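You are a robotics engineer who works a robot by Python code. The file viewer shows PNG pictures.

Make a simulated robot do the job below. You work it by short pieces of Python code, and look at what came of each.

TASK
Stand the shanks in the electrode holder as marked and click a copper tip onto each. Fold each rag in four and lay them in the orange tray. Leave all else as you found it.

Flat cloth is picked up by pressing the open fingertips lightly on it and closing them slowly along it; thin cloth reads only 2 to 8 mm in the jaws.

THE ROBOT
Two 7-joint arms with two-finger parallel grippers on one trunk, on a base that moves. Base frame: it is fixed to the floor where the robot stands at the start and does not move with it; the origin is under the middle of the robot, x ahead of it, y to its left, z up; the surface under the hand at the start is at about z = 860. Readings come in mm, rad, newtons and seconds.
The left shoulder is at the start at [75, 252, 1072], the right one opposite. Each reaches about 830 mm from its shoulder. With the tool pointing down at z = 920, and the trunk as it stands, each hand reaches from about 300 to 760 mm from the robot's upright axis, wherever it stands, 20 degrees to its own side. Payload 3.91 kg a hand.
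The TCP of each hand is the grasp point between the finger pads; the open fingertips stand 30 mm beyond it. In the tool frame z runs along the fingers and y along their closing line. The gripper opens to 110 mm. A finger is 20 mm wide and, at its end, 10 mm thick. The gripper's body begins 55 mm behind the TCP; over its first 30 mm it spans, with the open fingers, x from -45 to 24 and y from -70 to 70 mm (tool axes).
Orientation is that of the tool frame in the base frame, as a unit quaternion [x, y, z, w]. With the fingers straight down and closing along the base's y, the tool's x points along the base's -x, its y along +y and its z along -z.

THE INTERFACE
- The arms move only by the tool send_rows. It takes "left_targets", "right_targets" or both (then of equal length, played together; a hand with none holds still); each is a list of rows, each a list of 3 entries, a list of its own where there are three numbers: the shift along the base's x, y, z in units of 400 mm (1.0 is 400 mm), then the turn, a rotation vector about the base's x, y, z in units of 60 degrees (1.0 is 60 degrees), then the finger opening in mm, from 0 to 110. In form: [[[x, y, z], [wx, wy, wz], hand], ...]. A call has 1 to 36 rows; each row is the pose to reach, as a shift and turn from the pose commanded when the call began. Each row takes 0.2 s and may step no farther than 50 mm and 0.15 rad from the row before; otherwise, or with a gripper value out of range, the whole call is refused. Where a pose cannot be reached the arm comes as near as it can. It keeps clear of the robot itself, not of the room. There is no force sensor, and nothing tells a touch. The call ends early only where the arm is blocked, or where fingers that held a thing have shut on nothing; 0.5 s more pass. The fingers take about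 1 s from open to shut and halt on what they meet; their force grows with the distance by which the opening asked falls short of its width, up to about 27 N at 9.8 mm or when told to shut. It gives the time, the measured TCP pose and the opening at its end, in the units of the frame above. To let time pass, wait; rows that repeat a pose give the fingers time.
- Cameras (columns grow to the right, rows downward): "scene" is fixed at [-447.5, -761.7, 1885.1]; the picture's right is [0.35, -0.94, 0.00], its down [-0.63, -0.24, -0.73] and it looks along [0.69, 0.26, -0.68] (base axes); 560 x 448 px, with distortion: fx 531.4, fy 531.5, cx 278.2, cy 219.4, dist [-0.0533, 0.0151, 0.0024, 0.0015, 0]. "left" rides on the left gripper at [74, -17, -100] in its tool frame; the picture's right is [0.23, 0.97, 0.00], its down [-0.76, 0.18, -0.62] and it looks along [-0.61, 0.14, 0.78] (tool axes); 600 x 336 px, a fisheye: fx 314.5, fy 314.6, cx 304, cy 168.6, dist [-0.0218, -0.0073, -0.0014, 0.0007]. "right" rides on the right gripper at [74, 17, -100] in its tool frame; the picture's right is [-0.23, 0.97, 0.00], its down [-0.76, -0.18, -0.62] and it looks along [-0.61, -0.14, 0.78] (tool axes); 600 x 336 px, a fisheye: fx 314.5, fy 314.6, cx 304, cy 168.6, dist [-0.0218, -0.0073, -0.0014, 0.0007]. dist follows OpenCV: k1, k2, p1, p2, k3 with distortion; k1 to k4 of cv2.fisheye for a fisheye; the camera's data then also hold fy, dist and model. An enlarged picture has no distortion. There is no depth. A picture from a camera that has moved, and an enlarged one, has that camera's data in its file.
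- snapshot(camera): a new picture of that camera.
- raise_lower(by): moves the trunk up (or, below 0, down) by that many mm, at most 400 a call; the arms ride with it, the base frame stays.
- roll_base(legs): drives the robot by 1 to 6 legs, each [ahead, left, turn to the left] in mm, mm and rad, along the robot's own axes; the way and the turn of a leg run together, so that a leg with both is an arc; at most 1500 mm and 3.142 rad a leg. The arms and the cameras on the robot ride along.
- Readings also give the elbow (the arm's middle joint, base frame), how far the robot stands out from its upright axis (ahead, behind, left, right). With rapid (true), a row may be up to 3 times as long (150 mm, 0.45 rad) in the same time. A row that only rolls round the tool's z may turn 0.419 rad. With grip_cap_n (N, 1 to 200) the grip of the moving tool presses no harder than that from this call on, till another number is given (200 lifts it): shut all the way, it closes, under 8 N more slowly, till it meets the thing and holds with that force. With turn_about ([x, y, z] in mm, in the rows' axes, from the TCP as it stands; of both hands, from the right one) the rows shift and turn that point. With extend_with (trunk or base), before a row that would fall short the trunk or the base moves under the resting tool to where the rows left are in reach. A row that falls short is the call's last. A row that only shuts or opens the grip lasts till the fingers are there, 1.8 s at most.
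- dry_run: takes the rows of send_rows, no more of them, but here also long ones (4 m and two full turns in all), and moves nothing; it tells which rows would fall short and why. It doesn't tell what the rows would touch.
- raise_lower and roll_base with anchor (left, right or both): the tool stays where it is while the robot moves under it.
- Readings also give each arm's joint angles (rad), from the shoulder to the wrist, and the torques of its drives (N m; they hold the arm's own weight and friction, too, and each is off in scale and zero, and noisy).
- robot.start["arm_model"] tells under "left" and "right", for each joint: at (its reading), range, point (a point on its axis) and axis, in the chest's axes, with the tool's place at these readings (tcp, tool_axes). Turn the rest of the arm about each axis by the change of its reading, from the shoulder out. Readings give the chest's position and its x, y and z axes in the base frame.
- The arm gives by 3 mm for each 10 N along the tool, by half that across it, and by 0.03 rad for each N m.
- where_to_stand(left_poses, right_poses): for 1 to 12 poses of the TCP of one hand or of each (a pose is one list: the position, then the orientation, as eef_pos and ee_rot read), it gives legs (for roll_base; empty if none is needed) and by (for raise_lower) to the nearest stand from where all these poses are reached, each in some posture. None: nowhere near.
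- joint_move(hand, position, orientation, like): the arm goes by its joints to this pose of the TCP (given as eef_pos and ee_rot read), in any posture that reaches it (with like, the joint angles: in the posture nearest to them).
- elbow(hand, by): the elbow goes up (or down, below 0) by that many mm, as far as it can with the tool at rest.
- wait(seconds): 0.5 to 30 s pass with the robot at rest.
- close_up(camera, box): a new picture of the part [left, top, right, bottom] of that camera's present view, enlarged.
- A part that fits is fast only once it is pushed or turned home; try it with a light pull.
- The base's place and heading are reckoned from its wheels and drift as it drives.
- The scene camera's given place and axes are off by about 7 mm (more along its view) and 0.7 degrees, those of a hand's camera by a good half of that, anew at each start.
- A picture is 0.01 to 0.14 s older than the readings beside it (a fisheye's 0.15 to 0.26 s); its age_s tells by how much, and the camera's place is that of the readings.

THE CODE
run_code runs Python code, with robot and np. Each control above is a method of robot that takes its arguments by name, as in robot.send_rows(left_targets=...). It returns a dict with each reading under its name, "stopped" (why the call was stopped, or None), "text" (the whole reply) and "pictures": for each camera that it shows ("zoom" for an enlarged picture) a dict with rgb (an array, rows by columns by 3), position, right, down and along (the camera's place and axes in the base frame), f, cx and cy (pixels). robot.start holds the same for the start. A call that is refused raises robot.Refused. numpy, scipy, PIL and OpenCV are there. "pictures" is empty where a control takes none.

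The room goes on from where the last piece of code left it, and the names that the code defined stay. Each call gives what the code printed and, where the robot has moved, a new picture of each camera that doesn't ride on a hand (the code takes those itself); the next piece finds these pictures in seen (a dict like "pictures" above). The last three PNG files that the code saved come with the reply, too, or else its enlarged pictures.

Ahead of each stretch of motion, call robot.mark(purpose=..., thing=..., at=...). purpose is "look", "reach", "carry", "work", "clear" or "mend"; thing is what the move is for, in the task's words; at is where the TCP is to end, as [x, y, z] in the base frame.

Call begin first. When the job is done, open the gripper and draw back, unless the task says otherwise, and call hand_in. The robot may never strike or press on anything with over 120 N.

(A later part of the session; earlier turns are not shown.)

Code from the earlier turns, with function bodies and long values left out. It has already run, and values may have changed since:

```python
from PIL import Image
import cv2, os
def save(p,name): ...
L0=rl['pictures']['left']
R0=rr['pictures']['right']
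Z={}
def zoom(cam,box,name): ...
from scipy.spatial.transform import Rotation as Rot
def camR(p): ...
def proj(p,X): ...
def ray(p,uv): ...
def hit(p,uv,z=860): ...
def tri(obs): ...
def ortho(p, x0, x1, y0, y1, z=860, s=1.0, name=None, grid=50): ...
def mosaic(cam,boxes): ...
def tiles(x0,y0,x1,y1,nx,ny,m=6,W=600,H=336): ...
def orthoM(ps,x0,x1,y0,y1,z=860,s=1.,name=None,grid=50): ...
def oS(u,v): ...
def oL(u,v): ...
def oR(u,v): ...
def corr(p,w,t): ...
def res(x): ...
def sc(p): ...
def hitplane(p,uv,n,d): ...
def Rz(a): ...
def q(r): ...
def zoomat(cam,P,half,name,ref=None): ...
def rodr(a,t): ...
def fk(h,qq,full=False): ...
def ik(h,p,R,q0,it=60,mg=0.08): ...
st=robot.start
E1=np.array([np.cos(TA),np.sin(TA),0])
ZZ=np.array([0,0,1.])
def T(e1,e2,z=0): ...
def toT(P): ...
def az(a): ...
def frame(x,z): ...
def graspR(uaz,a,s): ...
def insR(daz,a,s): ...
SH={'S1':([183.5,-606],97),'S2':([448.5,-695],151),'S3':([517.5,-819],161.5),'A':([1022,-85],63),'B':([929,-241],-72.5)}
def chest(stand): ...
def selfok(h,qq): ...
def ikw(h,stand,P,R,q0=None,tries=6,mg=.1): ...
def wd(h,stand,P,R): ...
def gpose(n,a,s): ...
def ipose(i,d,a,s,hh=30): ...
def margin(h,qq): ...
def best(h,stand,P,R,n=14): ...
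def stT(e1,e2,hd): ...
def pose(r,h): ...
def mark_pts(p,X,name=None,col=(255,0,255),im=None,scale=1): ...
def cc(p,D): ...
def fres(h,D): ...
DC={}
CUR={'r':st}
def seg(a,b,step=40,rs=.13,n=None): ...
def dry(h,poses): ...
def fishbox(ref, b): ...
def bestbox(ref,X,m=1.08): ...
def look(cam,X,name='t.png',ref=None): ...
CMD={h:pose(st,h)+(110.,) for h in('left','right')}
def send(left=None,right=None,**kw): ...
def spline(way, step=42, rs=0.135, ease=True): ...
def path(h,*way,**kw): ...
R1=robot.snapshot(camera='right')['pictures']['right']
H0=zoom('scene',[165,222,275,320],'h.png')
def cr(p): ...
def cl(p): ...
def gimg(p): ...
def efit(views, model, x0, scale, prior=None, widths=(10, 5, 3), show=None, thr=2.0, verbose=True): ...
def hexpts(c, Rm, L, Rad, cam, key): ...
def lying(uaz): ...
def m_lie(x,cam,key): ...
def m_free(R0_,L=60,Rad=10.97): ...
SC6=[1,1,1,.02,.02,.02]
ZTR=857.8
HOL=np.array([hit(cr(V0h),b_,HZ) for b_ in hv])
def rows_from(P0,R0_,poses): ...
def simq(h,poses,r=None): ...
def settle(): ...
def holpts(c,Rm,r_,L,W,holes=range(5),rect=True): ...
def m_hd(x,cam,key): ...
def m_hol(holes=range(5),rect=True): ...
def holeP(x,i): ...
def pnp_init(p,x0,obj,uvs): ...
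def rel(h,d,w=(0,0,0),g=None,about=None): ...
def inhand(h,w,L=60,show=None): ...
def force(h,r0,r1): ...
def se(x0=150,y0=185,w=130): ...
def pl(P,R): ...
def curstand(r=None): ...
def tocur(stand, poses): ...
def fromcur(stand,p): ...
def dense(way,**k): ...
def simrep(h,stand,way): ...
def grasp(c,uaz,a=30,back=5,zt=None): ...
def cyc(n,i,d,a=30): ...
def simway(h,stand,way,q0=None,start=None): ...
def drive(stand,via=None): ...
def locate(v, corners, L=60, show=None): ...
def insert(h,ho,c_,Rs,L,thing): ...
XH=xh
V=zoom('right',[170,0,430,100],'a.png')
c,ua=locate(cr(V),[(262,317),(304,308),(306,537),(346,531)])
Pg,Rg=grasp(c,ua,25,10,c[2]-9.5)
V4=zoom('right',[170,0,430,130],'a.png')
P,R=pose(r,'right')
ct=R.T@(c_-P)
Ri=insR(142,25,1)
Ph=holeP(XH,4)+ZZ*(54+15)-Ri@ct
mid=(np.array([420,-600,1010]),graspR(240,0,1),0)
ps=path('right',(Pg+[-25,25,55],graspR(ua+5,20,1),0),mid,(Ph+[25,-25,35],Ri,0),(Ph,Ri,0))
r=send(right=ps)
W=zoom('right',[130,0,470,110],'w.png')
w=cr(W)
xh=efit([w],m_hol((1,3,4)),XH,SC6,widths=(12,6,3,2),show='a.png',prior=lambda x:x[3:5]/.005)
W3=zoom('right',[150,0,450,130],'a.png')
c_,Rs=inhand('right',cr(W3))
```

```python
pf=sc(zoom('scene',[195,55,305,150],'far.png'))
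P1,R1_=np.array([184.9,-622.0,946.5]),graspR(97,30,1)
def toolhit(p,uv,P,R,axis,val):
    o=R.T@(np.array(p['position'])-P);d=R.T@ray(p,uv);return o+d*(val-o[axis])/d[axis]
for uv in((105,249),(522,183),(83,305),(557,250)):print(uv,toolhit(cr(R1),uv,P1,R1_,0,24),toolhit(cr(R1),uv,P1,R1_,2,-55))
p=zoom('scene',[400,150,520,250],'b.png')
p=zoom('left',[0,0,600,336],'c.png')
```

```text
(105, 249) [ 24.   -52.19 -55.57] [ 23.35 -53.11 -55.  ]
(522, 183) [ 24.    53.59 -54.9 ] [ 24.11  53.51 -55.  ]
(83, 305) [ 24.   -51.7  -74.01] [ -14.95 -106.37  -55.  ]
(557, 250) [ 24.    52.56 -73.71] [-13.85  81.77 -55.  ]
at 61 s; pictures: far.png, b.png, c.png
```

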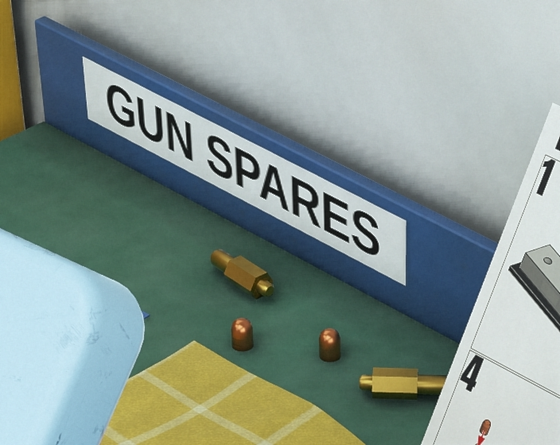

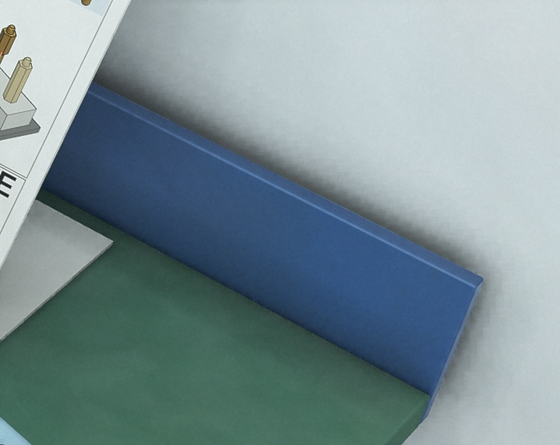

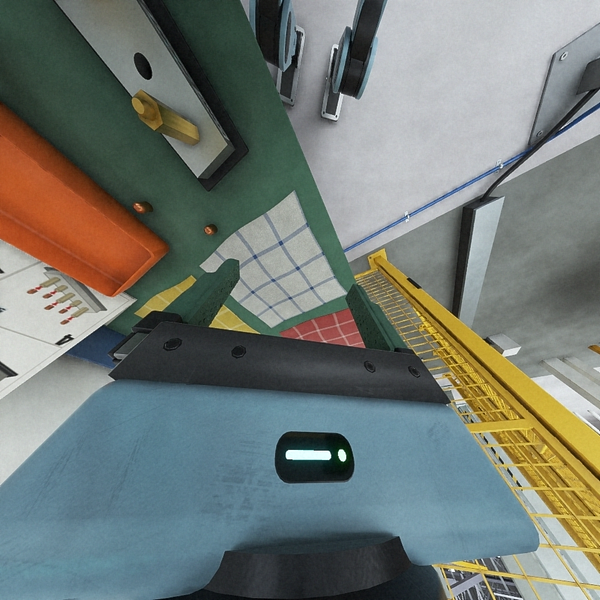

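```python
for uv in((46,122),(250,230),(458,340)):print('bottom',toT(hit(pf,uv,858)))
e=toT(hit(pf,(250,230),858))[0]
for uv in((37,22),(493,250)):print('top front',toT(hitplane(pf,uv,E1,e)))
print('top back',toT(hit(pf,(43,17),toT(hitplane(pf,(37,22),E1,e))[2])))
pz=sc(zoom('scene',[222,95,297,155],'a.png'))
def m_lieS(x,cam,key): return hexpts(np.r_[x[:2],867.3],lying(x[2]),x[3],10.97,cam,key)
xa=efit([pz],m_lieS,[1024,-84,63,32],[1]*4,widths=(6,3,2),show='b.png');xb=efit([pz],m_lieS,[932,-240,-72.5,32],[1]*4,widths=(6,3,2),show='c.png')
print(xa,toT(np.r_[xa[:2],0]),xb,toT(np.r_[xb[:2],0]))
pw=cr(W3);P,R=pose(CUR['r'],'right')
```

```text
bottom [1040.   616.8  858. ]
bottom [1038.16  370.42  858.  ]
bottom [1036.61  147.72  858.  ]
top front [1038.16  612.44  949.81]
top front [1038.16  117.82  946.76]
top back [1047.24  615.56  949.81]
fit n 151 med 0.23
fit n 155 med 0.2
[1023.92  -84.35   62.24   32.28] [979.08 311.35   0.  ] [ 932.59 -238.81  -71.3    32.33] [953.35 133.76   0.  ]
at 61 s; pictures: a.png, b.png, c.png
```

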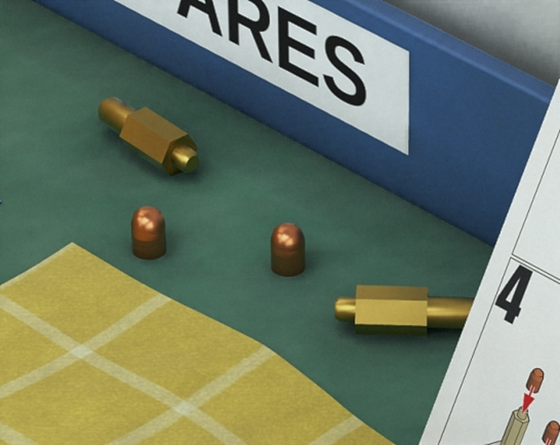

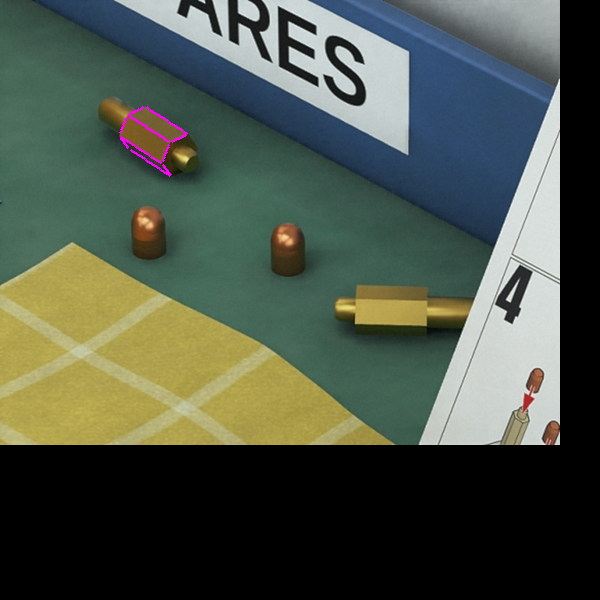

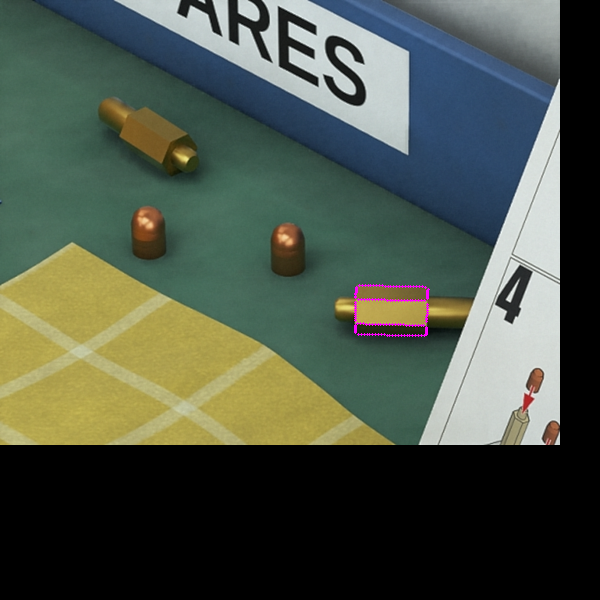

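```python
SH['A']=([1023.9,-84.3],62.2);SH['B']=([932.6,-238.8],-71.3)
TIPS=np.array([[476,-179],[505,-281],[429,-428],[948,-113],[958,-179]],float)
def side(Rg,ua,phi): return Rot.from_rotvec(az(ua)*np.radians(phi)).as_matrix()@Rg
def graspS(c,ua,a,phi,back=2,zt=ZTR):
    P,R=grasp(c,ua,a,back,zt);ax=np.array([c[0],c[1],zt+9.5]);Q=Rot.from_rotvec(az(ua)*np.radians(phi)).as_matrix()
    return ax+Q@(P-ax)+[0,0,abs(phi)*.22],Q@R
Pa,Ra=graspS(*SH['A'],32,-8);print(toT(Pa),toT(Pa-190*Ra[:,2]))
def vert(xaz): return frame(az(xaz),-ZZ)
def lerpang(a,b,t): return a+(b-a)*t
def cycS(n,i,d,a,phi,ua):
    Pg,Rg=graspS(SH[n][0],ua,a,phi);Ri=insR(d,a,1);Pi=HOL[i]+ZZ*16-Ri@[0,0,27]
    m1=(T(780,180,1010),vert(lerpang(ua,d-180,.3)),0);m2=(T(600,0,1040),vert(lerpang(ua,d-180,.7)),0)
    return [m1,(Pg+[0,0,35],Rg,44),(Pg,Rg,0),(Pg+[0,0,60]-E1*30,Rg,0),m1,m2,(Pi+[0,0,60]-az(d)*30,Ri,0),(Pi,Ri,0),(Pi+[0,0,60]-az(d)*70,Ri,45),m2]
for s in[(130,0,-45),(130,60,-45),(130,120,-45),(100,60,-55),(150,60,-35)]:
    stand=stT(*s);print(s)
    for n,i,ua in(('A',1,62.2),('B',3,-71.3+360),('B',3,-71.3)):
        for d in(170,170+360):
            if abs(d-180-ua)>260: continue
            m0=(T(600,100,1040),vert((ua+180+stand[2])/2),44)
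            o=simway('left',stand,[m0]+cycS(n,i,d,34,-8 if n=='A' else 0,ua));print('  ',n,ua,d,'err',o[:,7].max().round(1),'elbz',o[:,-3].min().round(),'self',o[:,-2].min().round(),'m grasp',o[3,-1].round(2),'m ins',o[8,-1].round(2),o[3,:7],o[8,:7])
```

```text
[974.55 298.78 892.37] [ 942.66  200.68 1051.93]
(130, 0, -45)
   A 62.2 170 err 414.7 elbz 827.0 self 67.0 m grasp 0.05 m ins 0.05 [ 2.92  1.47 -2.52  1.88 -2.06  1.89 -2.95] [ 1.18  0.22 -0.1   2.46 -1.04  1.96 -2.95]
   B 288.7 530 err 0.4 elbz 1101.0 self 99.0 m grasp 0.85 m ins 0.05 [ 1.04  1.71 -0.73  1.43 -1.17  0.81 -0.43] [-0.47  2.52  0.75  2.06 -0.06  0.78  1.28]
   B -71.3 170 err 392.9 elbz 1050.0 self 39.0 m grasp 0.5 m ins 0.05 [ 2.26  0.31  1.77  1.43  1.98  1.51 -1.86] [ 2.68 -0.35  2.52  1.93  1.12  1.87 -0.1 ]
(130, 60, -45)
   A 62.2 170 err 553.1 elbz 1059.0 self 69.0 m grasp 0.05 m ins 0.05 [ 2.92  1.39 -2.52  1.91 -1.99  1.86 -2.95] [-0.24  2.52  0.4   2.26 -2.81 -0.72 -2.33]
   B 288.7 530 err 17.1 elbz 1022.0 self 102.0 m grasp 0.26 m ins 0.65 [ 2.7   1.56 -2.23  1.47 -1.44  0.91 -0.2 ] [ 1.93  0.67 -1.45  1.86 -0.85  1.1   1.98]
   B -71.3 170 err 527.0 elbz 1042.0 self 88.0 m grasp 0.55 m ins 0.18 [ 2.26  0.18  1.78  1.47  2.    1.46 -1.79] [ 2.31  0.63 -1.94  1.86  2.68 -0.9  -1.47]
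(130, 120, -45)
   A 62.2 170 err 348.0 elbz 854.0 self 73.0 m grasp 0.05 m ins 0.05 [ 2.63  1.18 -2.52  1.75 -2.03  1.63 -2.95] [ 1.33  0.12 -0.38  2.42 -1.35  1.96 -2.95]
   B 288.7 530 err 0.1 elbz 1067.0 self 107.0 m grasp 0.55 m ins 0.85 [ 2.42  1.44 -1.98  1.48 -1.49  0.86 -0.06] [ 2.12  0.49 -1.69  1.63 -0.64  1.03  1.81]
   B -71.3 170 err 647.5 elbz 764.0 self 0.0 m grasp 0.44 m ins 0.05 [ 2.07  0.04  1.59  1.48  2.21  1.56 -1.59] [ 0.27 -0.35 -0.86  2.46  2.81  1.96  1.73]
(100, 60, -55)
   A 62.2 170 err 439.8 elbz 834.0 self 91.0 m grasp 0.05 m ins 0.05 [ 2.92  1.51 -2.52  1.68 -2.23  1.67 -2.95] [ 1.18  0.33  0.01  2.46 -1.07  1.96 -2.95]
   B 288.7 530 err 103.7 elbz 1010.0 self 100.0 m grasp 0.06 m ins 0.23 [ 2.9   1.84 -2.16  1.38 -1.6   1.13 -0.34] [-0.51  2.33  0.77  1.97 -0.19  0.84  1.4 ]
   B -71.3 170 err 412.3 elbz 1046.0 self 39.0 m grasp 0.11 m ins 0.05 [ 2.86  0.67  2.14  1.38  1.31  0.9  -1.86] [ 2.68 -0.35  2.52  1.86  1.24  1.84  0.09]
(150, 60, -35)
   A 62.2 170 err 390.3 elbz 1054.0 self 59.0 m grasp 0.05 m ins 0.05 [ 2.85  1.09 -2.52  1.71 -1.74  1.35 -2.95] [-0.37  2.52  0.61  2.28 -2.81 -0.64 -2.33]
   B 288.7 530 err 0.1 elbz 1075.0 self 104.0 m grasp 0.63 m ins 0.78 [ 2.34  1.29 -1.92  1.45 -1.42  0.84 -0.13] [ 2.15  0.38 -1.72  1.71 -0.61  1.01  1.79]
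   B -71.3 170 err 1087.2 elbz 763.0 self 5.0 m grasp 0.32 m ins 0.29 [ 2.05 -0.08  1.55  1.45  2.24  1.6  -1.6 ] [ 2.18  0.38 -1.76  1.71  2.57 -0.99 -1.38]
at 61 s; pictures: none, as the robot has not moved
```

```python
def cycT(k,i,x1,x2,tilt=0):
    top=955 if i%2==0 else 927
    Pg=np.r_[TIPS[k],891.];Pi=np.r_[HOL[i][:2],top+33.]
    return [(np.r_[TIPS[k],1030.],vert(x1),40),(Pg,vert(x1),0),(np.r_[TIPS[k],1020.],vert(x1),0),(np.r_[HOL[i][:2],1040.],vert(x2),0),(Pi,vert(x2),0),(np.r_[HOL[i][:2],1050.],vert(x2),0)]
for s in[(130,120,-45),(130,160,-45),(150,100,-38),(150,140,-38),(120,140,-52)]:
    stand=stT(*s);print(s)
    d=528
    way=[(T(600,100,1040),vert(200),44),(T(700,150,1040),vert(290),44)]+cycS('B',3,d,34,0,288.7)+cycS('A',1,d,32,-8,422.2)
    way+=[(T(750,150,1030),vert(280),40)]+cycT(4,4,248,248)+cycT(3,3,248,248)+cycT(2,2,248,248)+cycT(1,1,248,248)+cycT(0,0,248,248)
    o=simway('left',stand,way);print('  err',o[:,7].round(0).astype(int),'\n  elbz',o[:,-3].min().round(),'self',o[:,-2].min().round(),'\n  m',o[:,-1]);print(o[[4,9,14,19],:11])
```

```text
(130, 120, -45)
  err [0 0 0 0 0 0 0 0 0 0 0 0 0 0 0 0 0 0 0 0 0 0 0 0 0 0 0 0 0 0 0 0 0 0 0 0 0 0 0 0 0 0 0 0 0 0 0 0 0 0 0 0 0] 
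  elbz 1065.0 self 4.0 
  m [0.19 0.08 0.13 0.47 0.53 0.41 0.13 0.24 0.75 0.84 0.72 0.24 0.14 0.37 0.41 0.25 0.14 0.19 0.6  0.55 0.69 0.2  0.11 0.2  0.49 0.21 0.4  0.42 0.39 0.12 0.46 0.14 0.38
 0.48 0.36 0.38 0.61 0.4  0.35 0.42 0.33 0.37 0.44 0.39 0.32 0.42 0.3  0.19 0.06 0.17 0.28 0.27 0.27]
[[   2.43    1.44   -2.      1.48   -1.49    0.86   -0.06    0.01  642.99  424.97 1081.85]
 [   2.13    0.48   -1.7     1.61   -0.61    1.07    1.77    0.01  669.59  115.03 1069.42]
 [   2.44    1.18   -2.15    1.06   -1.87    1.56    2.18    0.01  677.39  349.9  1103.06]
 [   2.11    0.77   -1.7     1.96   -0.65    1.01    1.79    0.    693.97  210.23 1064.93]]
(130, 160, -45)
  err [0 0 0 0 0 0 0 0 0 0 0 0 0 0 0 0 0 0 0 0 0 0 0 0 0 0 0 0 0 0 0 0 0 0 0 0 0 0 0 0 0 0 0 0 0 0 0 0 0 0 0 0 0] 
  elbz 1063.0 self 16.0 
  m [0.24 0.16 0.2  0.49 0.56 0.42 0.2  0.23 0.76 0.76 0.67 0.23 0.13 0.32 0.32 0.28 0.12 0.18 0.73 0.69 0.74 0.19 0.17 0.22 0.5  0.24 0.28 0.3  0.28 0.16 0.48 0.18 0.39
 0.44 0.37 0.37 0.56 0.39 0.36 0.43 0.34 0.38 0.57 0.39 0.33 0.44 0.31 0.3  0.18 0.28 0.29 0.36 0.28]
[[   2.41    1.35   -2.      1.46   -1.51    0.84    0.03    0.01  657.49  439.44 1088.45]
 [   2.12    0.36   -1.69    1.43   -0.59    1.12    1.74    0.01  651.85  119.16 1067.71]
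 [   2.46    1.07   -2.25    1.02   -1.77    1.55    2.23    0.01  684.91  358.97 1113.24]
 [   2.1     0.66   -1.69    1.83   -0.63    1.03    1.78    0.    687.78  212.46 1062.61]]
(150, 100, -38)
  err [0 0 0 0 0 0 0 0 0 0 0 0 0 0 0 0 0 0 0 0 0 0 0 0 0 0 0 0 0 0 0 0 0 0 0 0 0 0 0 0 0 0 0 0 0 0 0 0 0 0 0 0 0] 
  elbz 1065.0 self -29.0 
  m [0.23 0.17 0.22 0.53 0.59 0.46 0.21 0.21 0.74 0.73 0.73 0.21 0.13 0.32 0.32 0.32 0.12 0.16 0.61 0.57 0.7  0.17 0.18 0.23 0.5  0.24 0.27 0.27 0.27 0.17 0.49 0.19 0.35
 0.4  0.34 0.41 0.53 0.43 0.32 0.39 0.31 0.37 0.46 0.38 0.3  0.4  0.28 0.2  0.07 0.19 0.27 0.29 0.25]
[[   2.38    1.3    -1.97    1.49   -1.47    0.83   -0.03    0.    647.78  428.9  1089.85]
 [   2.14    0.33   -1.72    1.58   -0.59    1.06    1.76    0.01  669.26  114.55 1073.51]
 [   2.46    1.02   -2.25    1.08   -1.77    1.52    2.21    0.01  680.88  350.29 1117.77]
 [   2.11    0.62   -1.71    1.94   -0.64    1.      1.79    0.    696.1   209.47 1065.41]]
(150, 140, -38)
  err [0 0 0 0 0 0 0 0 0 0 0 0 0 0 0 0 0 0 0 0 0 0 0 0 0 0 0 0 0 0 0 0 0 0 0 0 0 0 0 0 0 0 0 0 0 0 0 0 0 0 0 0 0] 
  elbz 1065.0 self -14.0 
  m [0.26 0.16 0.23 0.53 0.59 0.46 0.24 0.21 0.65 0.61 0.68 0.21 0.1  0.23 0.22 0.21 0.09 0.15 0.75 0.71 0.75 0.16 0.25 0.25 0.52 0.26 0.14 0.15 0.13 0.2  0.51 0.22 0.3
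 0.3  0.3  0.38 0.41 0.39 0.33 0.4  0.32 0.37 0.58 0.38 0.3  0.41 0.29 0.3  0.2  0.3  0.27 0.34 0.26]
[[   2.37    1.21   -1.98    1.47   -1.5     0.81    0.06    0.    662.18  442.63 1095.6 ]
 [   2.14    0.21   -1.72    1.4    -0.56    1.11    1.72    0.01  650.46  118.86 1071.99]
 [   2.47    0.91   -2.34    1.04   -1.66    1.49    2.26    0.01  687.7   356.87 1128.39]
 [   2.11    0.51   -1.7     1.81   -0.62    1.02    1.78    0.    689.02  211.82 1064.6 ]]
(120, 140, -52)
  err [ 0 25 23  0  0  0  0  0  0  0  0  0  0  0  0  0 14  1  0  0  0  0  8  5  0  0  0  0  0  0  0  0  0  0  0  0  0  0  0  0  0  0  0  0  0  0  0  0  9  6  0  0  0] 
  elbz 1017.0 self 33.0 
  m [0.11 0.05 0.05 0.74 0.79 0.7  0.05 0.13 0.72 0.83 0.63 0.13 0.05 0.21 0.28 0.1  0.05 0.11 0.56 0.51 0.65 0.12 0.05 0.2  0.47 0.22 0.32 0.38 0.31 0.08 0.29 0.1  0.27
 0.37 0.26 0.36 0.55 0.37 0.22 0.29 0.21 0.2  0.4  0.21 0.18 0.28 0.16 0.09 0.05 0.14 0.15 0.22 0.13]
[[   2.18    1.6    -1.69    1.5    -1.53    0.91   -0.06    0.    640.98  424.35 1069.41]
 [   1.92    0.62   -1.4     1.65   -0.85    1.17    1.94    0.    672.55  116.52 1017.4 ]
 [   1.92    1.36   -1.37    1.09   -2.16    1.72    2.1     0.01  676.39  356.6  1058.23]
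 [   2.19    0.91   -1.81    2.     -0.59    0.96    1.75    0.    697.91  206.21 1081.02]]
at 61 s; pictures: none, as the robot has not moved
```

```python
XH=np.array([323.0,-305.0,895,0,0,-0.402])
P,R,_=CMD['right'];a7=(P+[0,0,2],R,44);back=-az(142)*60+ZZ*75
s0=curstand();park=fromcur(s0,(np.array([s0[0],s0[1],0])+Rz(s0[2]).apply([380,-370,1060]),vert(s0[2]+215),44))
ps=[a7]+spline([a7,(P+back*.5,R,44),(P+back+[10,-10,10],Rz(-8).as_matrix()@R,44),park]);t=dry('right',ps);print(len(ps),t,park[0]);assert t.startswith('every')
robot.mark(purpose='clear',thing='long shank',at=park[0].tolist())
r=send(right=ps)
Pg,Rg=graspS(SH['B'][0],288.7,34,0)
robot.mark(purpose='reach',thing='short shank',at=Pg.tolist())
r=drive(stT(125,170,-45));settle()
se(140,170,150);
Lw=zoom('left',[0,0,600,200],'a.png')
```

```text
18 every row is in reach [ 464.44 -453.78 1060.  ]
right at [ 464.5 -453.  1059.8] err [ 0.1  0.8 -0.2] [ 0. -0. -0.] open 44.3 q [ 2.35  1.3  -1.24  2.09  1.92 -2.01  0.28] elbow [355.2, -704.9, 1109.0]
{"right joints allow a turn about the tool's z of": [2.793, -3.142]}
legs [[ 56.02 458.38  -1.56]] stopped None now [176.7 110.  -67.4] wanted [180.3 109.7 -67.4] {'cut short': 'leg 1'} [520.0, 310.0, 390.0, 640.0] [197.8, 53.8, 1083.0]
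at 70 s; pictures: scene, c.png, a.png
```

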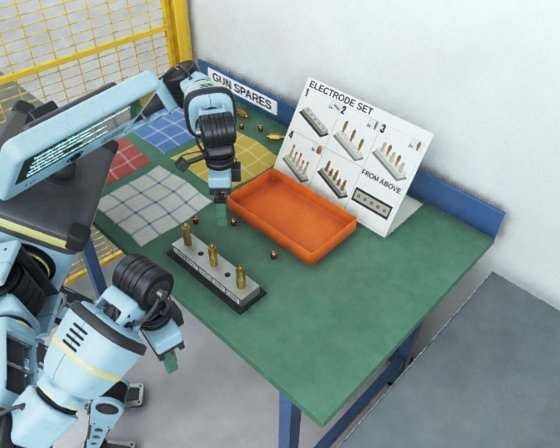

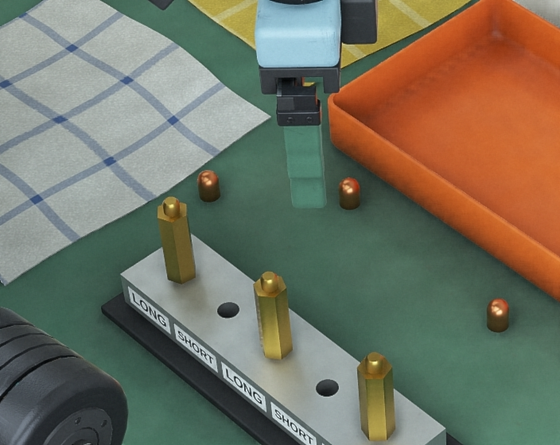

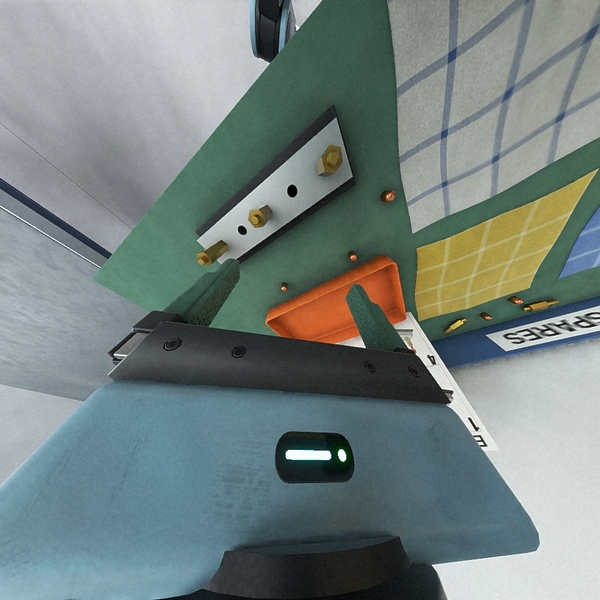

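```python
print(r['text'])
W=zoom('left',[130,0,450,100],'w.png');w=cl(W)
X,_,_=m_hol((1,3))(XH,None,None);im=w['rgb'].copy()
for v in proj(w,X):
    if np.abs(v).max()<3000: cv2.circle(im,(int(v[0]),int(v[1])),1,(255,0,255),-1)
Image.fromarray(im).save('a.png')
```

```text
t: 69.9
left_eef_pos: [393.7, -314.2, 1057.6]
left_ee_rot: [0.553, 0.833, 0.005, -0.001]
left_opening: 110.2
left_joint angles: [2.51, 0.316, -1.538, 1.62, -1.189, 1.709, -1.801]
left_joint torques: [17.81, 0.11, 7.1, -3.62, 0.22, -0.06, 0.09]
left_elbow: [621.8, -114.8, 1196.9]
right_eef_pos: [-21.6, -388.3, 1059.8]
right_ee_rot: [0.281, 0.96, 0.0, 0.002]
right_opening: 44.3
right_joint angles: [2.349, 1.299, -1.232, 2.087, 1.925, -2.012, 0.272]
right_joint torques: [9.2, -2.5, 6.86, -1.29, -0.02, -0.03, 0.04]
right_elbow: [-274.2, -281.0, 1109.1]
trunk travel left (down, up): [-336.0, 178.0]
robot x, y, heading: [176.7, 110.0, -1.176]
stands out: [520.0, 310.0, 390.0, 640.0]
chest position: [197.8, 53.8, 1083.0]
chest axes: [[0.3264, -0.7867, -0.524], [0.9238, 0.383, 0.0004], [0.2004, -0.4842, 0.8517]]
cut short: leg 1
at 70 s; pictures: w.png, a.png
```

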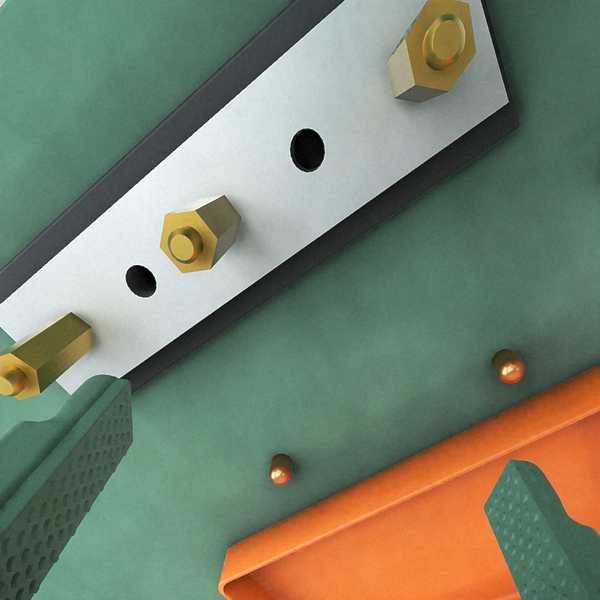

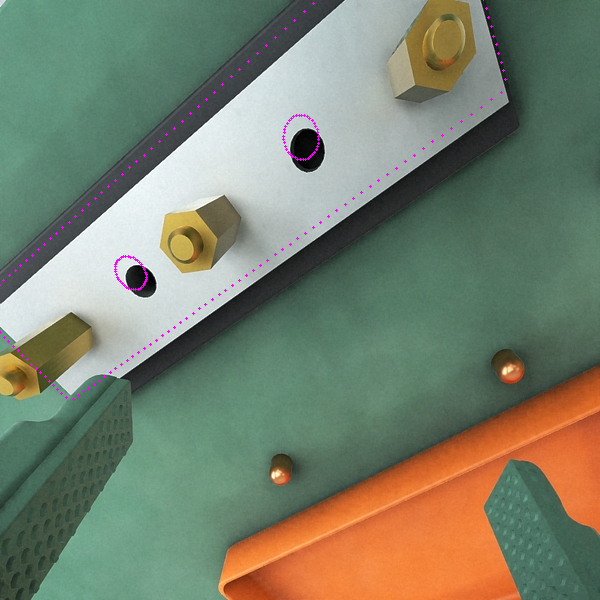

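```python
x0=pnp_init(w,XH,[[0,50,0],[0,-50,0],[30,130,0]],np.array([(307,150),(141,281),(509,101)]))
XHL=efit([w],m_hol((1,3)),x0,SC6,widths=(5,3,2),prior=lambda x:x[3:5]/.005);print(XHL,XHL[3:]*1000)
XHs=efit([sc(H0)],m_hol(),np.array([323.1,-310,897,0,0,-.403]),SC6,widths=(5,3,2),prior=lambda x:x[3:5]/.002);print(XHs,XHs[3:]*1000)
def mapto(P,xh=None):
    xh=XHL if xh is None else xh;P=np.array(P,float)
    if len(P)==2:P=np.r_[P,858]
    o=Rz(np.degrees(xh[5]-XHs[5])).apply(P-XHs[:3])+xh[:3];o[2]=P[2];return o
Lr=robot.snapshot(camera='left')['pictures']['left']
F=look('left',[mapto([1060,-50]),mapto([910,-290]),mapto([930,-100])],'a.png',Lr)
mark_pts(cl(F),[mapto(np.r_[SH['A'][0],867]),mapto(np.r_[SH['B'][0],867]),mapto(TIPS[3]),mapto(TIPS[4])],'a.png');
print(mapto(SH['A'][0]),mapto(SH['B'][0]))
```

```text
fit n 209 med 0.08
[ 327.35 -307.17  891.16    0.01    0.     -0.4 ] [   5.81    0.04 -399.43]
fit n 357 med 0.06
[ 322.88 -310.81  899.23   -0.      0.     -0.4 ] [  -0.99    0.17 -403.42]
no box
Traceback (most recent call last):
  File "code57", line 11, in <module>
    mark_pts(cl(F),[mapto(np.r_[SH['A'][0],867]),mapto(np.r_[SH['B'][0],867]),mapto(TIPS[3]),mapto(TIPS[4])],'a.png');
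             ~~^^^
  File "code19", line 3, in cl
    def cl(p): return cc(p,DC['left'])
                      ~~^^^^^^^^^^^^^^
  File "code15", line 3, in cc
    qq=dict(p); Rm=camR(p).T; Rn=Rm@Rot.from_rotvec(D[:3]).as_matrix()
TypeError: 'NoneType' object is not iterable
at 70 s; pictures: none, as the robot has not moved
```

```python
ZTL=854.5
cB=mapto(SH['B'][0]);Pg,Rg=graspS(cB,288.9,34,0,zt=ZTL);print(toT(Pg))
ps=path('left',(T(640,50,1040),vert(185),60),(T(820,165,1000),graspR(255,18,1),46),(Pg+[0,0,42],Rg,44));print(len(ps),dry('left',ps));o=simq('left',ps);print(o[::3]);print(min(selfok('left',x[:7]) for x in o))
```

```text
[946.05 151.07 887.26]
25 every row is in reach
[[   2.51    0.35   -1.54    1.65   -1.18    1.71   -1.74    0.31  631.86 -107.35 1196.57]
 [   2.55    0.58   -1.59    1.81   -1.17    1.69   -1.42    0.01  685.54  -53.77 1193.82]
 [   2.59    0.8    -1.65    1.92   -1.17    1.7    -1.15    0.01  725.56    7.24 1184.48]
 [   2.63    1.     -1.7     1.96   -1.21    1.73   -0.91    0.01  751.24   69.14 1167.52]
 [   2.62    1.18   -1.74    1.91   -1.26    1.69   -0.75    0.    764.05  119.71 1142.46]
 [   2.61    1.31   -1.76    1.81   -1.31    1.62   -0.59    0.    767.37  158.52 1121.19]
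 [   2.59    1.4    -1.78    1.69   -1.35    1.54   -0.42    0.    766.37  184.38 1105.99]
 [   2.5     1.4    -1.82    1.55   -1.43    1.24   -0.23    0.01  767.5   182.02 1097.16]
 [   2.4     1.34   -1.87    1.41   -1.5     0.95   -0.      0.    770.15  161.27 1092.25]]
118.07124675481566
at 70 s; pictures: scene
```

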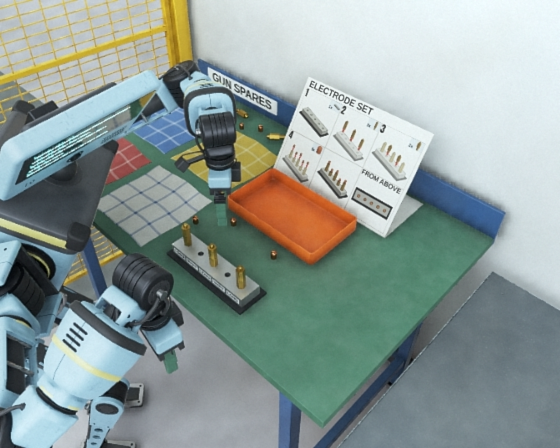

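```python
robot.mark(purpose='reach',thing='short shank',at=Pg.tolist())
r=send(left=ps);settle()
V=zoom('left',[170,0,440,100],'a.png');Lr=robot.snapshot(camera='left')['pictures']['left'];save(Lr,'l.png');Vw=zoom('left',[250,0,600,200],'b.png')
```

```text
left at [ 932.6 -220.2  929.6] err [ 0.2 -0.2  0.3] [ 0. -0.  0.] open 45.4 q [ 2.4   1.34 -1.87  1.41 -1.51  0.95  0.  ] elbow [770.0, 161.0, 1093.3]
{"left joints allow a turn about the tool's z of": [2.967, -2.967]}
at 76 s; pictures: scene, a.png, l.png, b.png
```

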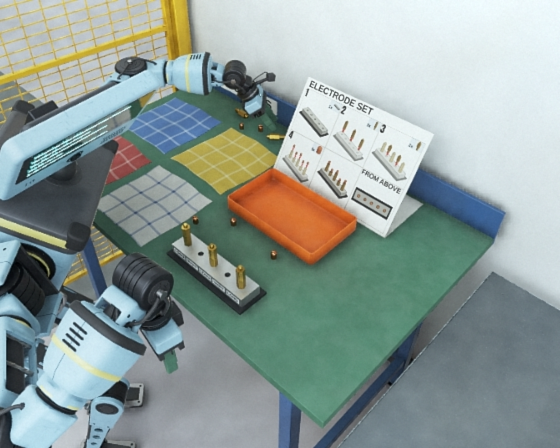

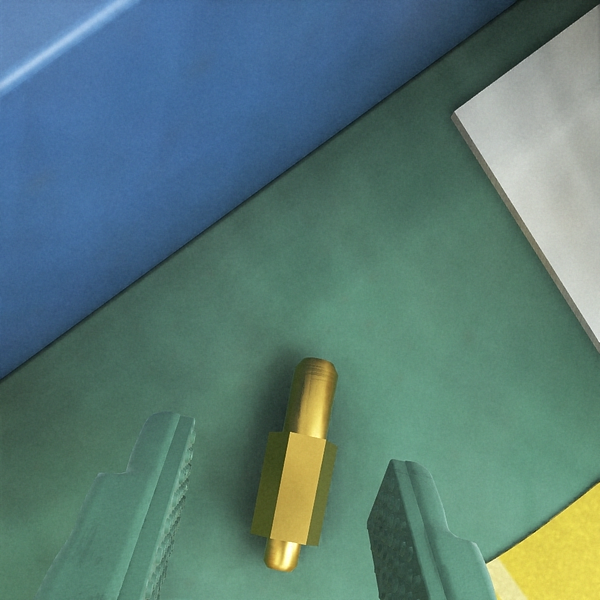

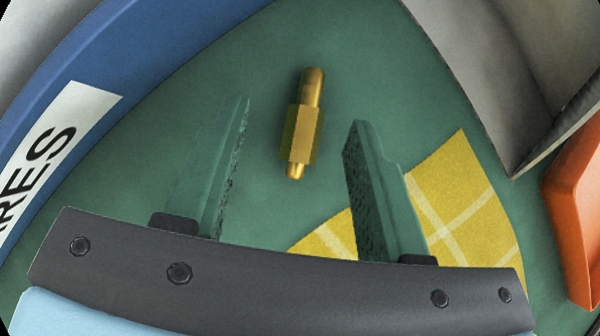

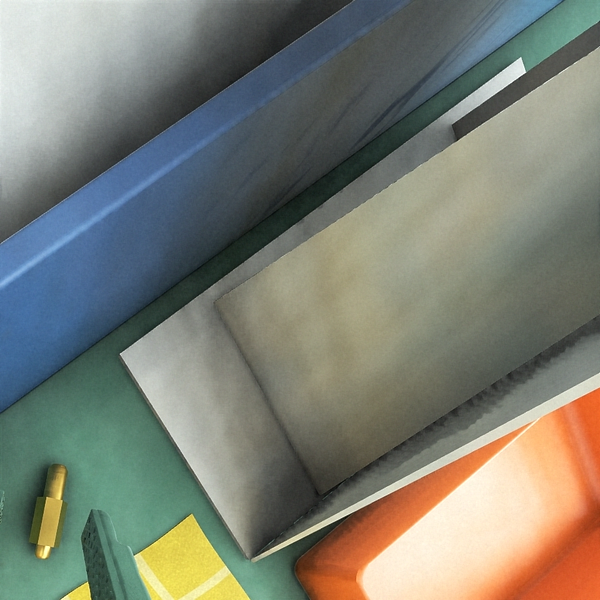

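```python
v=cl(V);P,R=pose(CUR['r'],'left');g=CUR['r']['left_opening']/2
print(proj(v,np.array([P+R@[10.3,-g,30],P+R@[10.3,g,30],P+R@[-10.3,g,30]])))
c,ua=locate(v,[(290,433),(326,439),(270,538),(306,544)],L=32,show='a.png')
print(toT(c),[toT(hit(v,uv,c[2]-9.5)) for uv in((0,381),(518,0))],toT(hit(v,(452,116),c[2]-6.5)))
```

```text
[[205.29 412.17]
 [396.96 452.84]
 [370.37 521.91]]
fit n 155 med 0.11
centre [ 932.1  -235.13  863.25] az -71.3 tilt [14. -0. -3.]
[951.48 136.98 863.25] [array([1032.16,  187.33,  853.75]), array([1030.  ,  -17.38,  853.75])] [1013.21   23.92  856.75]
at 76 s; pictures: a.png
```

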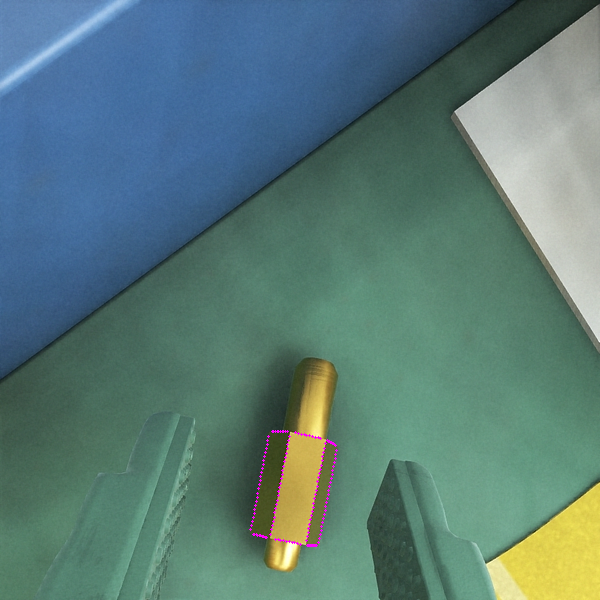

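```python
ims=[];FZ2={}
for sg in(-1,1):
    p=zoomat('left',P+R@[0,sg*(g+2),22],45,'t.png',Lr);FZ2[sg]=p
    X=[P+R@[x,sg*g,30] for x in(-10.3,10.3)];ims.append(mark_pts(cl(p),X));print(proj(cl(p),np.array(X)),p['f'])
Image.fromarray(np.hstack(ims)).save('a.png');os.remove('t.png')
print(R.T@(np.array(Lr['position'])-P),R.T@camR(Lr).T);P0_,R0__=pose(st,'left');print(R0__.T@(np.array(L0['position'])-P0_),R0__.T@camR(L0).T)
```

```text
[[295.61 414.12]
 [332.42 157.67]] 1946.3
[[200.38 390.56]
 [291.52 153.84]] 1972.1
[  72.59  -17.96 -100.06] [[ 0.23 -0.76 -0.61]
 [ 0.97  0.18  0.14]
 [ 0.   -0.62  0.78]]
[ 73.4  -16.26 -99.42] [[ 0.23 -0.76 -0.61]
 [ 0.97  0.18  0.14]
 [-0.   -0.62  0.78]]
at 76 s; pictures: a.png
```

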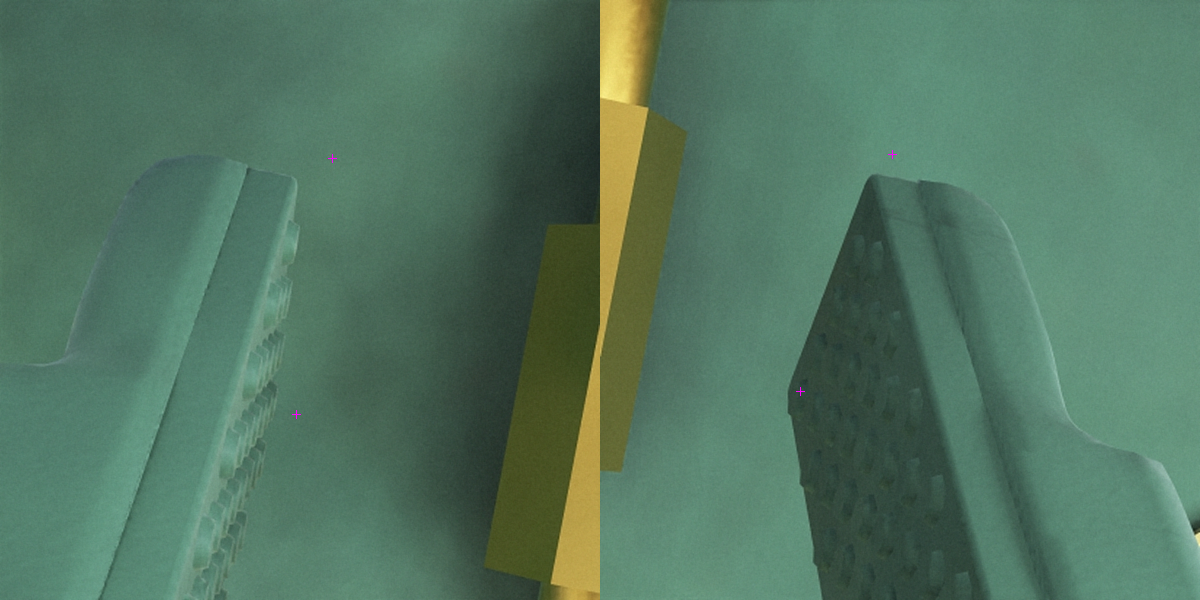

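```python
MT={}
for h,p0 in(('left',L0),('right',R0)):
    P0_,R0__=pose(st,h);pc=cc(p0,DC[h]);MT[h]=(R0__.T@(pc['position']-P0_),R0__.T@camR(pc).T)
def ch(p,h,r=None):
    P,R=pose(r or CUR['r'],h);o=dict(p);o['position']=P+R@MT[h][0];o['right'],o['down'],o['along']=(R@MT[h][1]).T;return o
for sg in(-1,1):print(proj(ch(FZ2[sg],'left'),np.array([P+R@[x,sg*g,30] for x in(-10.3,10.3)])))
v=ch(V,'left')
c,ua=locate(v,[(290,433),(326,439),(270,538),(306,544)],L=32)
print(toT(c),[toT(hit(v,uv,c[2]-9.5)) for uv in((0,381),(518,0))])
ZTL=c[2]-9.5
Pg,Rg=graspS(c,ua,34,0,back=2,zt=ZTL+.5)
robot.mark(purpose='reach',thing='short shank',at=Pg.tolist())
r=send(left=path('left',(Pg,Rg,42),step=18)+[(Pg,Rg,0)])
V4=zoom('left',[170,0,430,130],'a.png')
P,R=pose(r,'left');ct=R.T@(c-P);Rt_=R.T@lying(ua)
c_,Rs=inhand('left',ch(V4,'left'),32,show='b.png');ct=R.T@(c_-P);Rt_=R.T@Rs
```

```text
[[271.84 424.84]
 [305.52 168.8 ]]
[[178.73 399.56]
 [267.21 162.99]]
fit n 155 med 0.11
centre [ 930.99 -236.58  863.15] az -71.4 tilt [14. -1. -3.]
[951.02 135.21 863.15] [array([1031.9 ,  185.37,  853.65]), array([1029.14,  -19.32,  853.65])]
left at [ 927.2 -223.6  887. ] err [0.5 0.2 0.1] [ 0. -0. -0.] open 21.2 q [ 2.31  1.33 -1.89  1.42 -1.52  0.85  0.02] elbow [771.0, 158.0, 1082.6]
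{"left joints allow a turn about the tool's z of": [2.967, -2.967]}
fit n 150 med 0.18
shank [ 931.46 -236.49  862.91] axis [ 0.32 -0.95 -0.01] ct [-2.18  0.08 27.57]
at 78 s; pictures: scene, a.png, b.png
```

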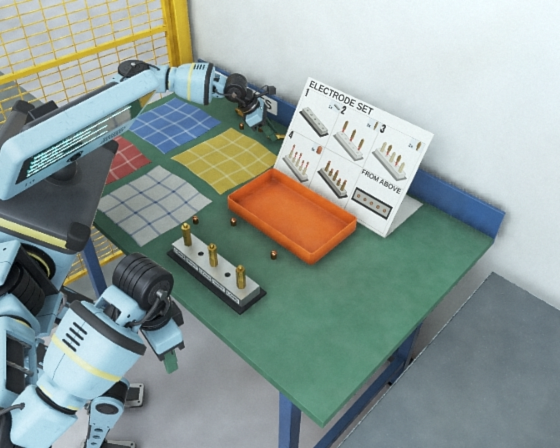

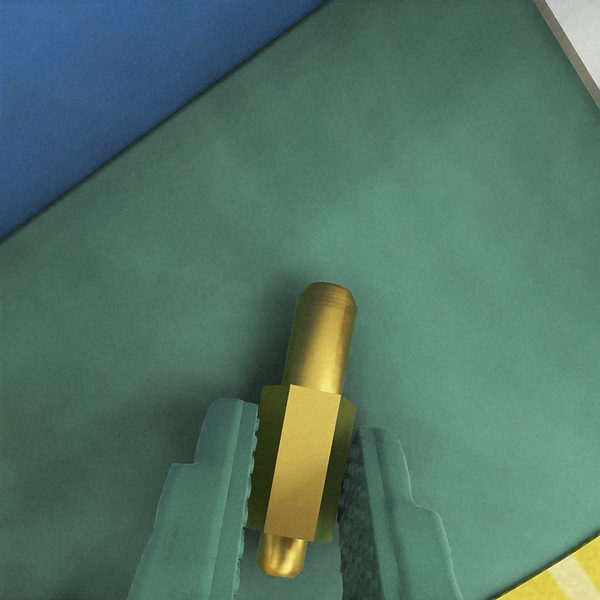

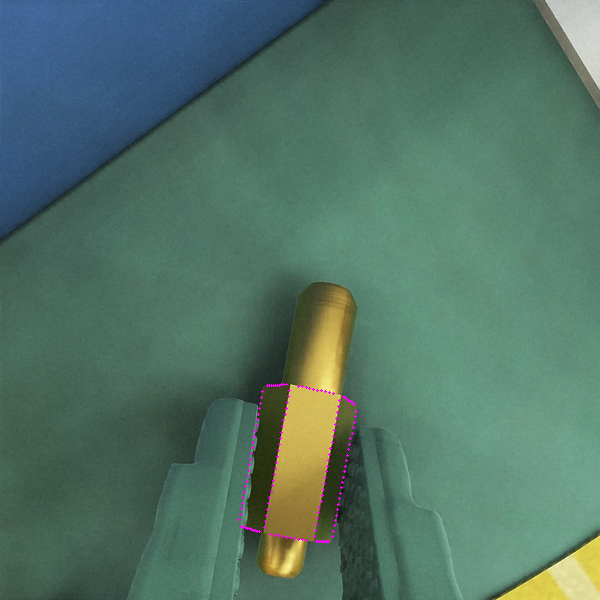

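```python
Ri=insR(163,34,1);Ph=holeP(XHL,3)+ZZ*(40+17)-Ri@ct
ps=path('left',(Pg+[0,0,55]-E1*25,Rg,0),(T(760,130,1010),graspR(305,10,1),0),(T(590,-110,1040),graspR(332,-30,1),0),(Ph+[0,0,45]-az(163)*40,Ri,0),(Ph,Ri,0));t=dry('left',ps);print(len(ps),t);o=simq('left',ps);print(o[::-4]);assert t.startswith('every')
robot.mark(purpose='carry',thing='short shank',at=Ph.tolist())
r=send(left=ps);settle()
W=zoom('left',[130,0,470,110],'w.png');w=ch(W,'left')
se(165,205,110);
```

```text
19 every row is in reach
[[   2.17    0.32   -1.66    1.32   -0.54    1.28    1.7     0.    631.91 -137.21 1084.51]
 [   2.36    0.44   -1.68    1.27   -0.64    1.59    1.62    0.01  661.46 -103.4  1143.79]
 [   2.52    0.76   -1.75    1.55   -0.98    1.71    1.35    0.01  722.89  -10.17 1170.26]
 [   2.61    1.19   -1.78    1.85   -1.39    1.69    0.93    0.04  765.49  123.56 1137.97]
 [   2.49    1.39   -1.83    1.68   -1.63    1.19    0.3     0.13  768.08  180.34 1096.78]]
left at [ 331.6 -360.2  961.3] err [ 0.7 -0.  -0.2] [ 0. -0.  0.] open 21.2 q [ 2.16  0.32 -1.65  1.32 -0.56  1.28  1.7 ] elbow [631.9, -137.1, 1083.1]
{"left joints allow a turn about the tool's z of": [5.061, -1.92]}
at 83 s; pictures: scene, w.png, c.png
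```

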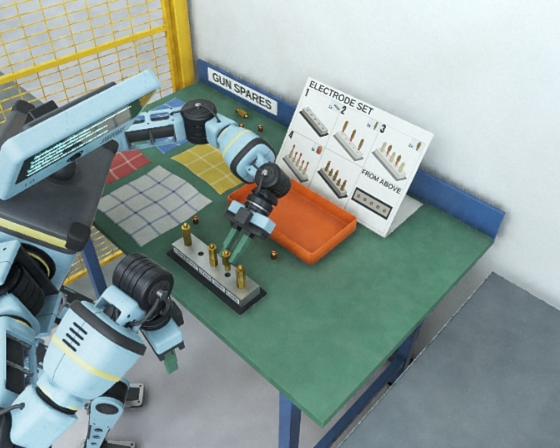

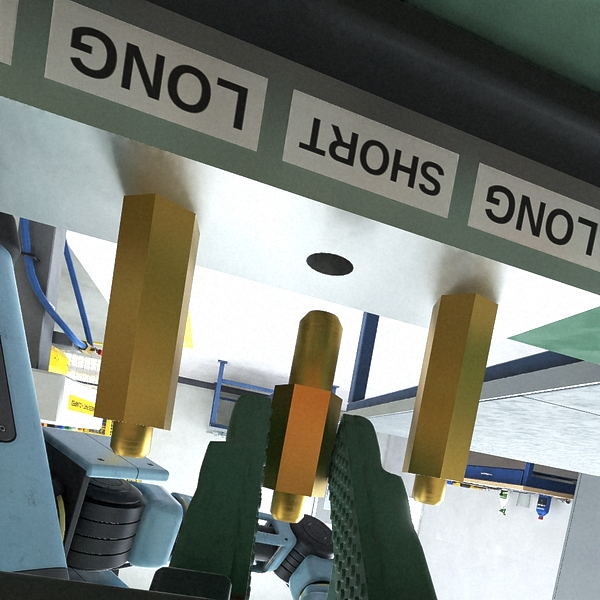

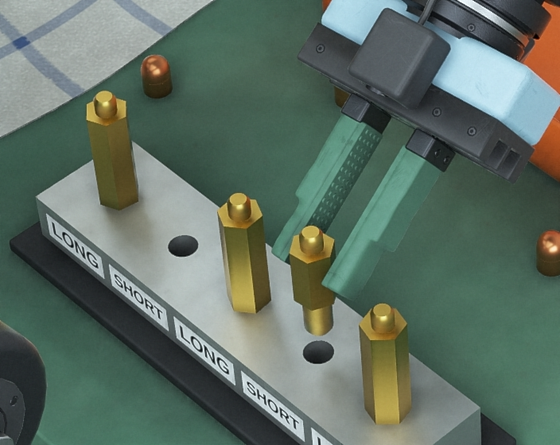

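```python
Sz=Z['c.png']
def m_stand(L=60):
    return lambda x,cam,key: hexpts(x[:3],Rot.from_rotvec([x[4],x[5],0]).as_matrix()@np.array([az(x[3]),np.cross(-ZZ,az(x[3])),-ZZ]).T,L,10.97,cam,key)
x0=pnp_init(w,XHL,[[0,-50,0]],np.array([(330,263)]))
xh=efit([w],m_hol((3,)),XHL,SC6,widths=(12,6,3,2),show='a.png',prior=lambda x:x[3:5]/.005);print(xh,xh[3:]*1000,holeP(xh,3))
ROLL={0:118+90,2:132+90,4:142+90}
for i in(2,4):
    x=efit([w],m_stand(),np.r_[holeP(xh,i)+[0,0,30],ROLL[i],0,0],[1,1,1,1,.02,.02],widths=(8,4,2),show='b.png');print(i,x,holeP(xh,i))
c_,Rs=inhand('left',w,32);pe=c_+40*Rs[:,2];print('pegend',pe,Rs[:,2]*1000)
def scenecheck(Sz,pts,xh,name='c.png'):
    o=[XHs[:3]+Rz(np.degrees(XHs[5]-xh[5])).apply(Rot.from_rotvec([-xh[3],-xh[4],0]).apply(p-xh[:3])) for p in pts];s1=sc(Sz)
    uv=proj(s1,np.array(o));c=uv.mean(0).astype(int);k=4;a0=max(0,c[0]-70);b0=max(0,c[1]-75)
    im=cv2.resize(s1['rgb'][b0:b0+150,a0:a0+140],None,fx=k,fy=k,interpolation=cv2.INTER_CUBIC)
    for v in uv: cv2.drawMarker(im,(int((v[0]-a0+.5)*k),int((v[1]-b0+.5)*k)),(255,0,255),cv2.MARKER_CROSS,11,1)
    Image.fromarray(im).save(name)
scenecheck(Sz,[c_-26*Rs[:,2],pe,holeP(xh,3)],xh)
```

```text
fit n 124 med 0.13
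[ 326.83 -306.15  892.39    0.01   -0.     -0.41] [  13.19   -3.1  -410.53] [ 306.88 -351.99  891.72]
fit n 153 med 0.11
2 [ 326.45 -306.35  922.25  222.34    0.01   -0.  ] [ 326.83 -306.15  892.39]
fit n 154 med 0.08
4 [ 286.45 -397.3   920.95  231.96    0.01    0.01] [ 286.92 -397.84  891.04]
fit n 150 med 0.14
shank [ 308.13 -353.72  947.93] axis [-0.01  0.   -1.  ] ct [-2.05  0.58 27.64]
pegend [ 307.83 -353.63  907.93] [  -7.45    2.23 -999.97]
at 83 s; pictures: a.png, b.png, c.png
```

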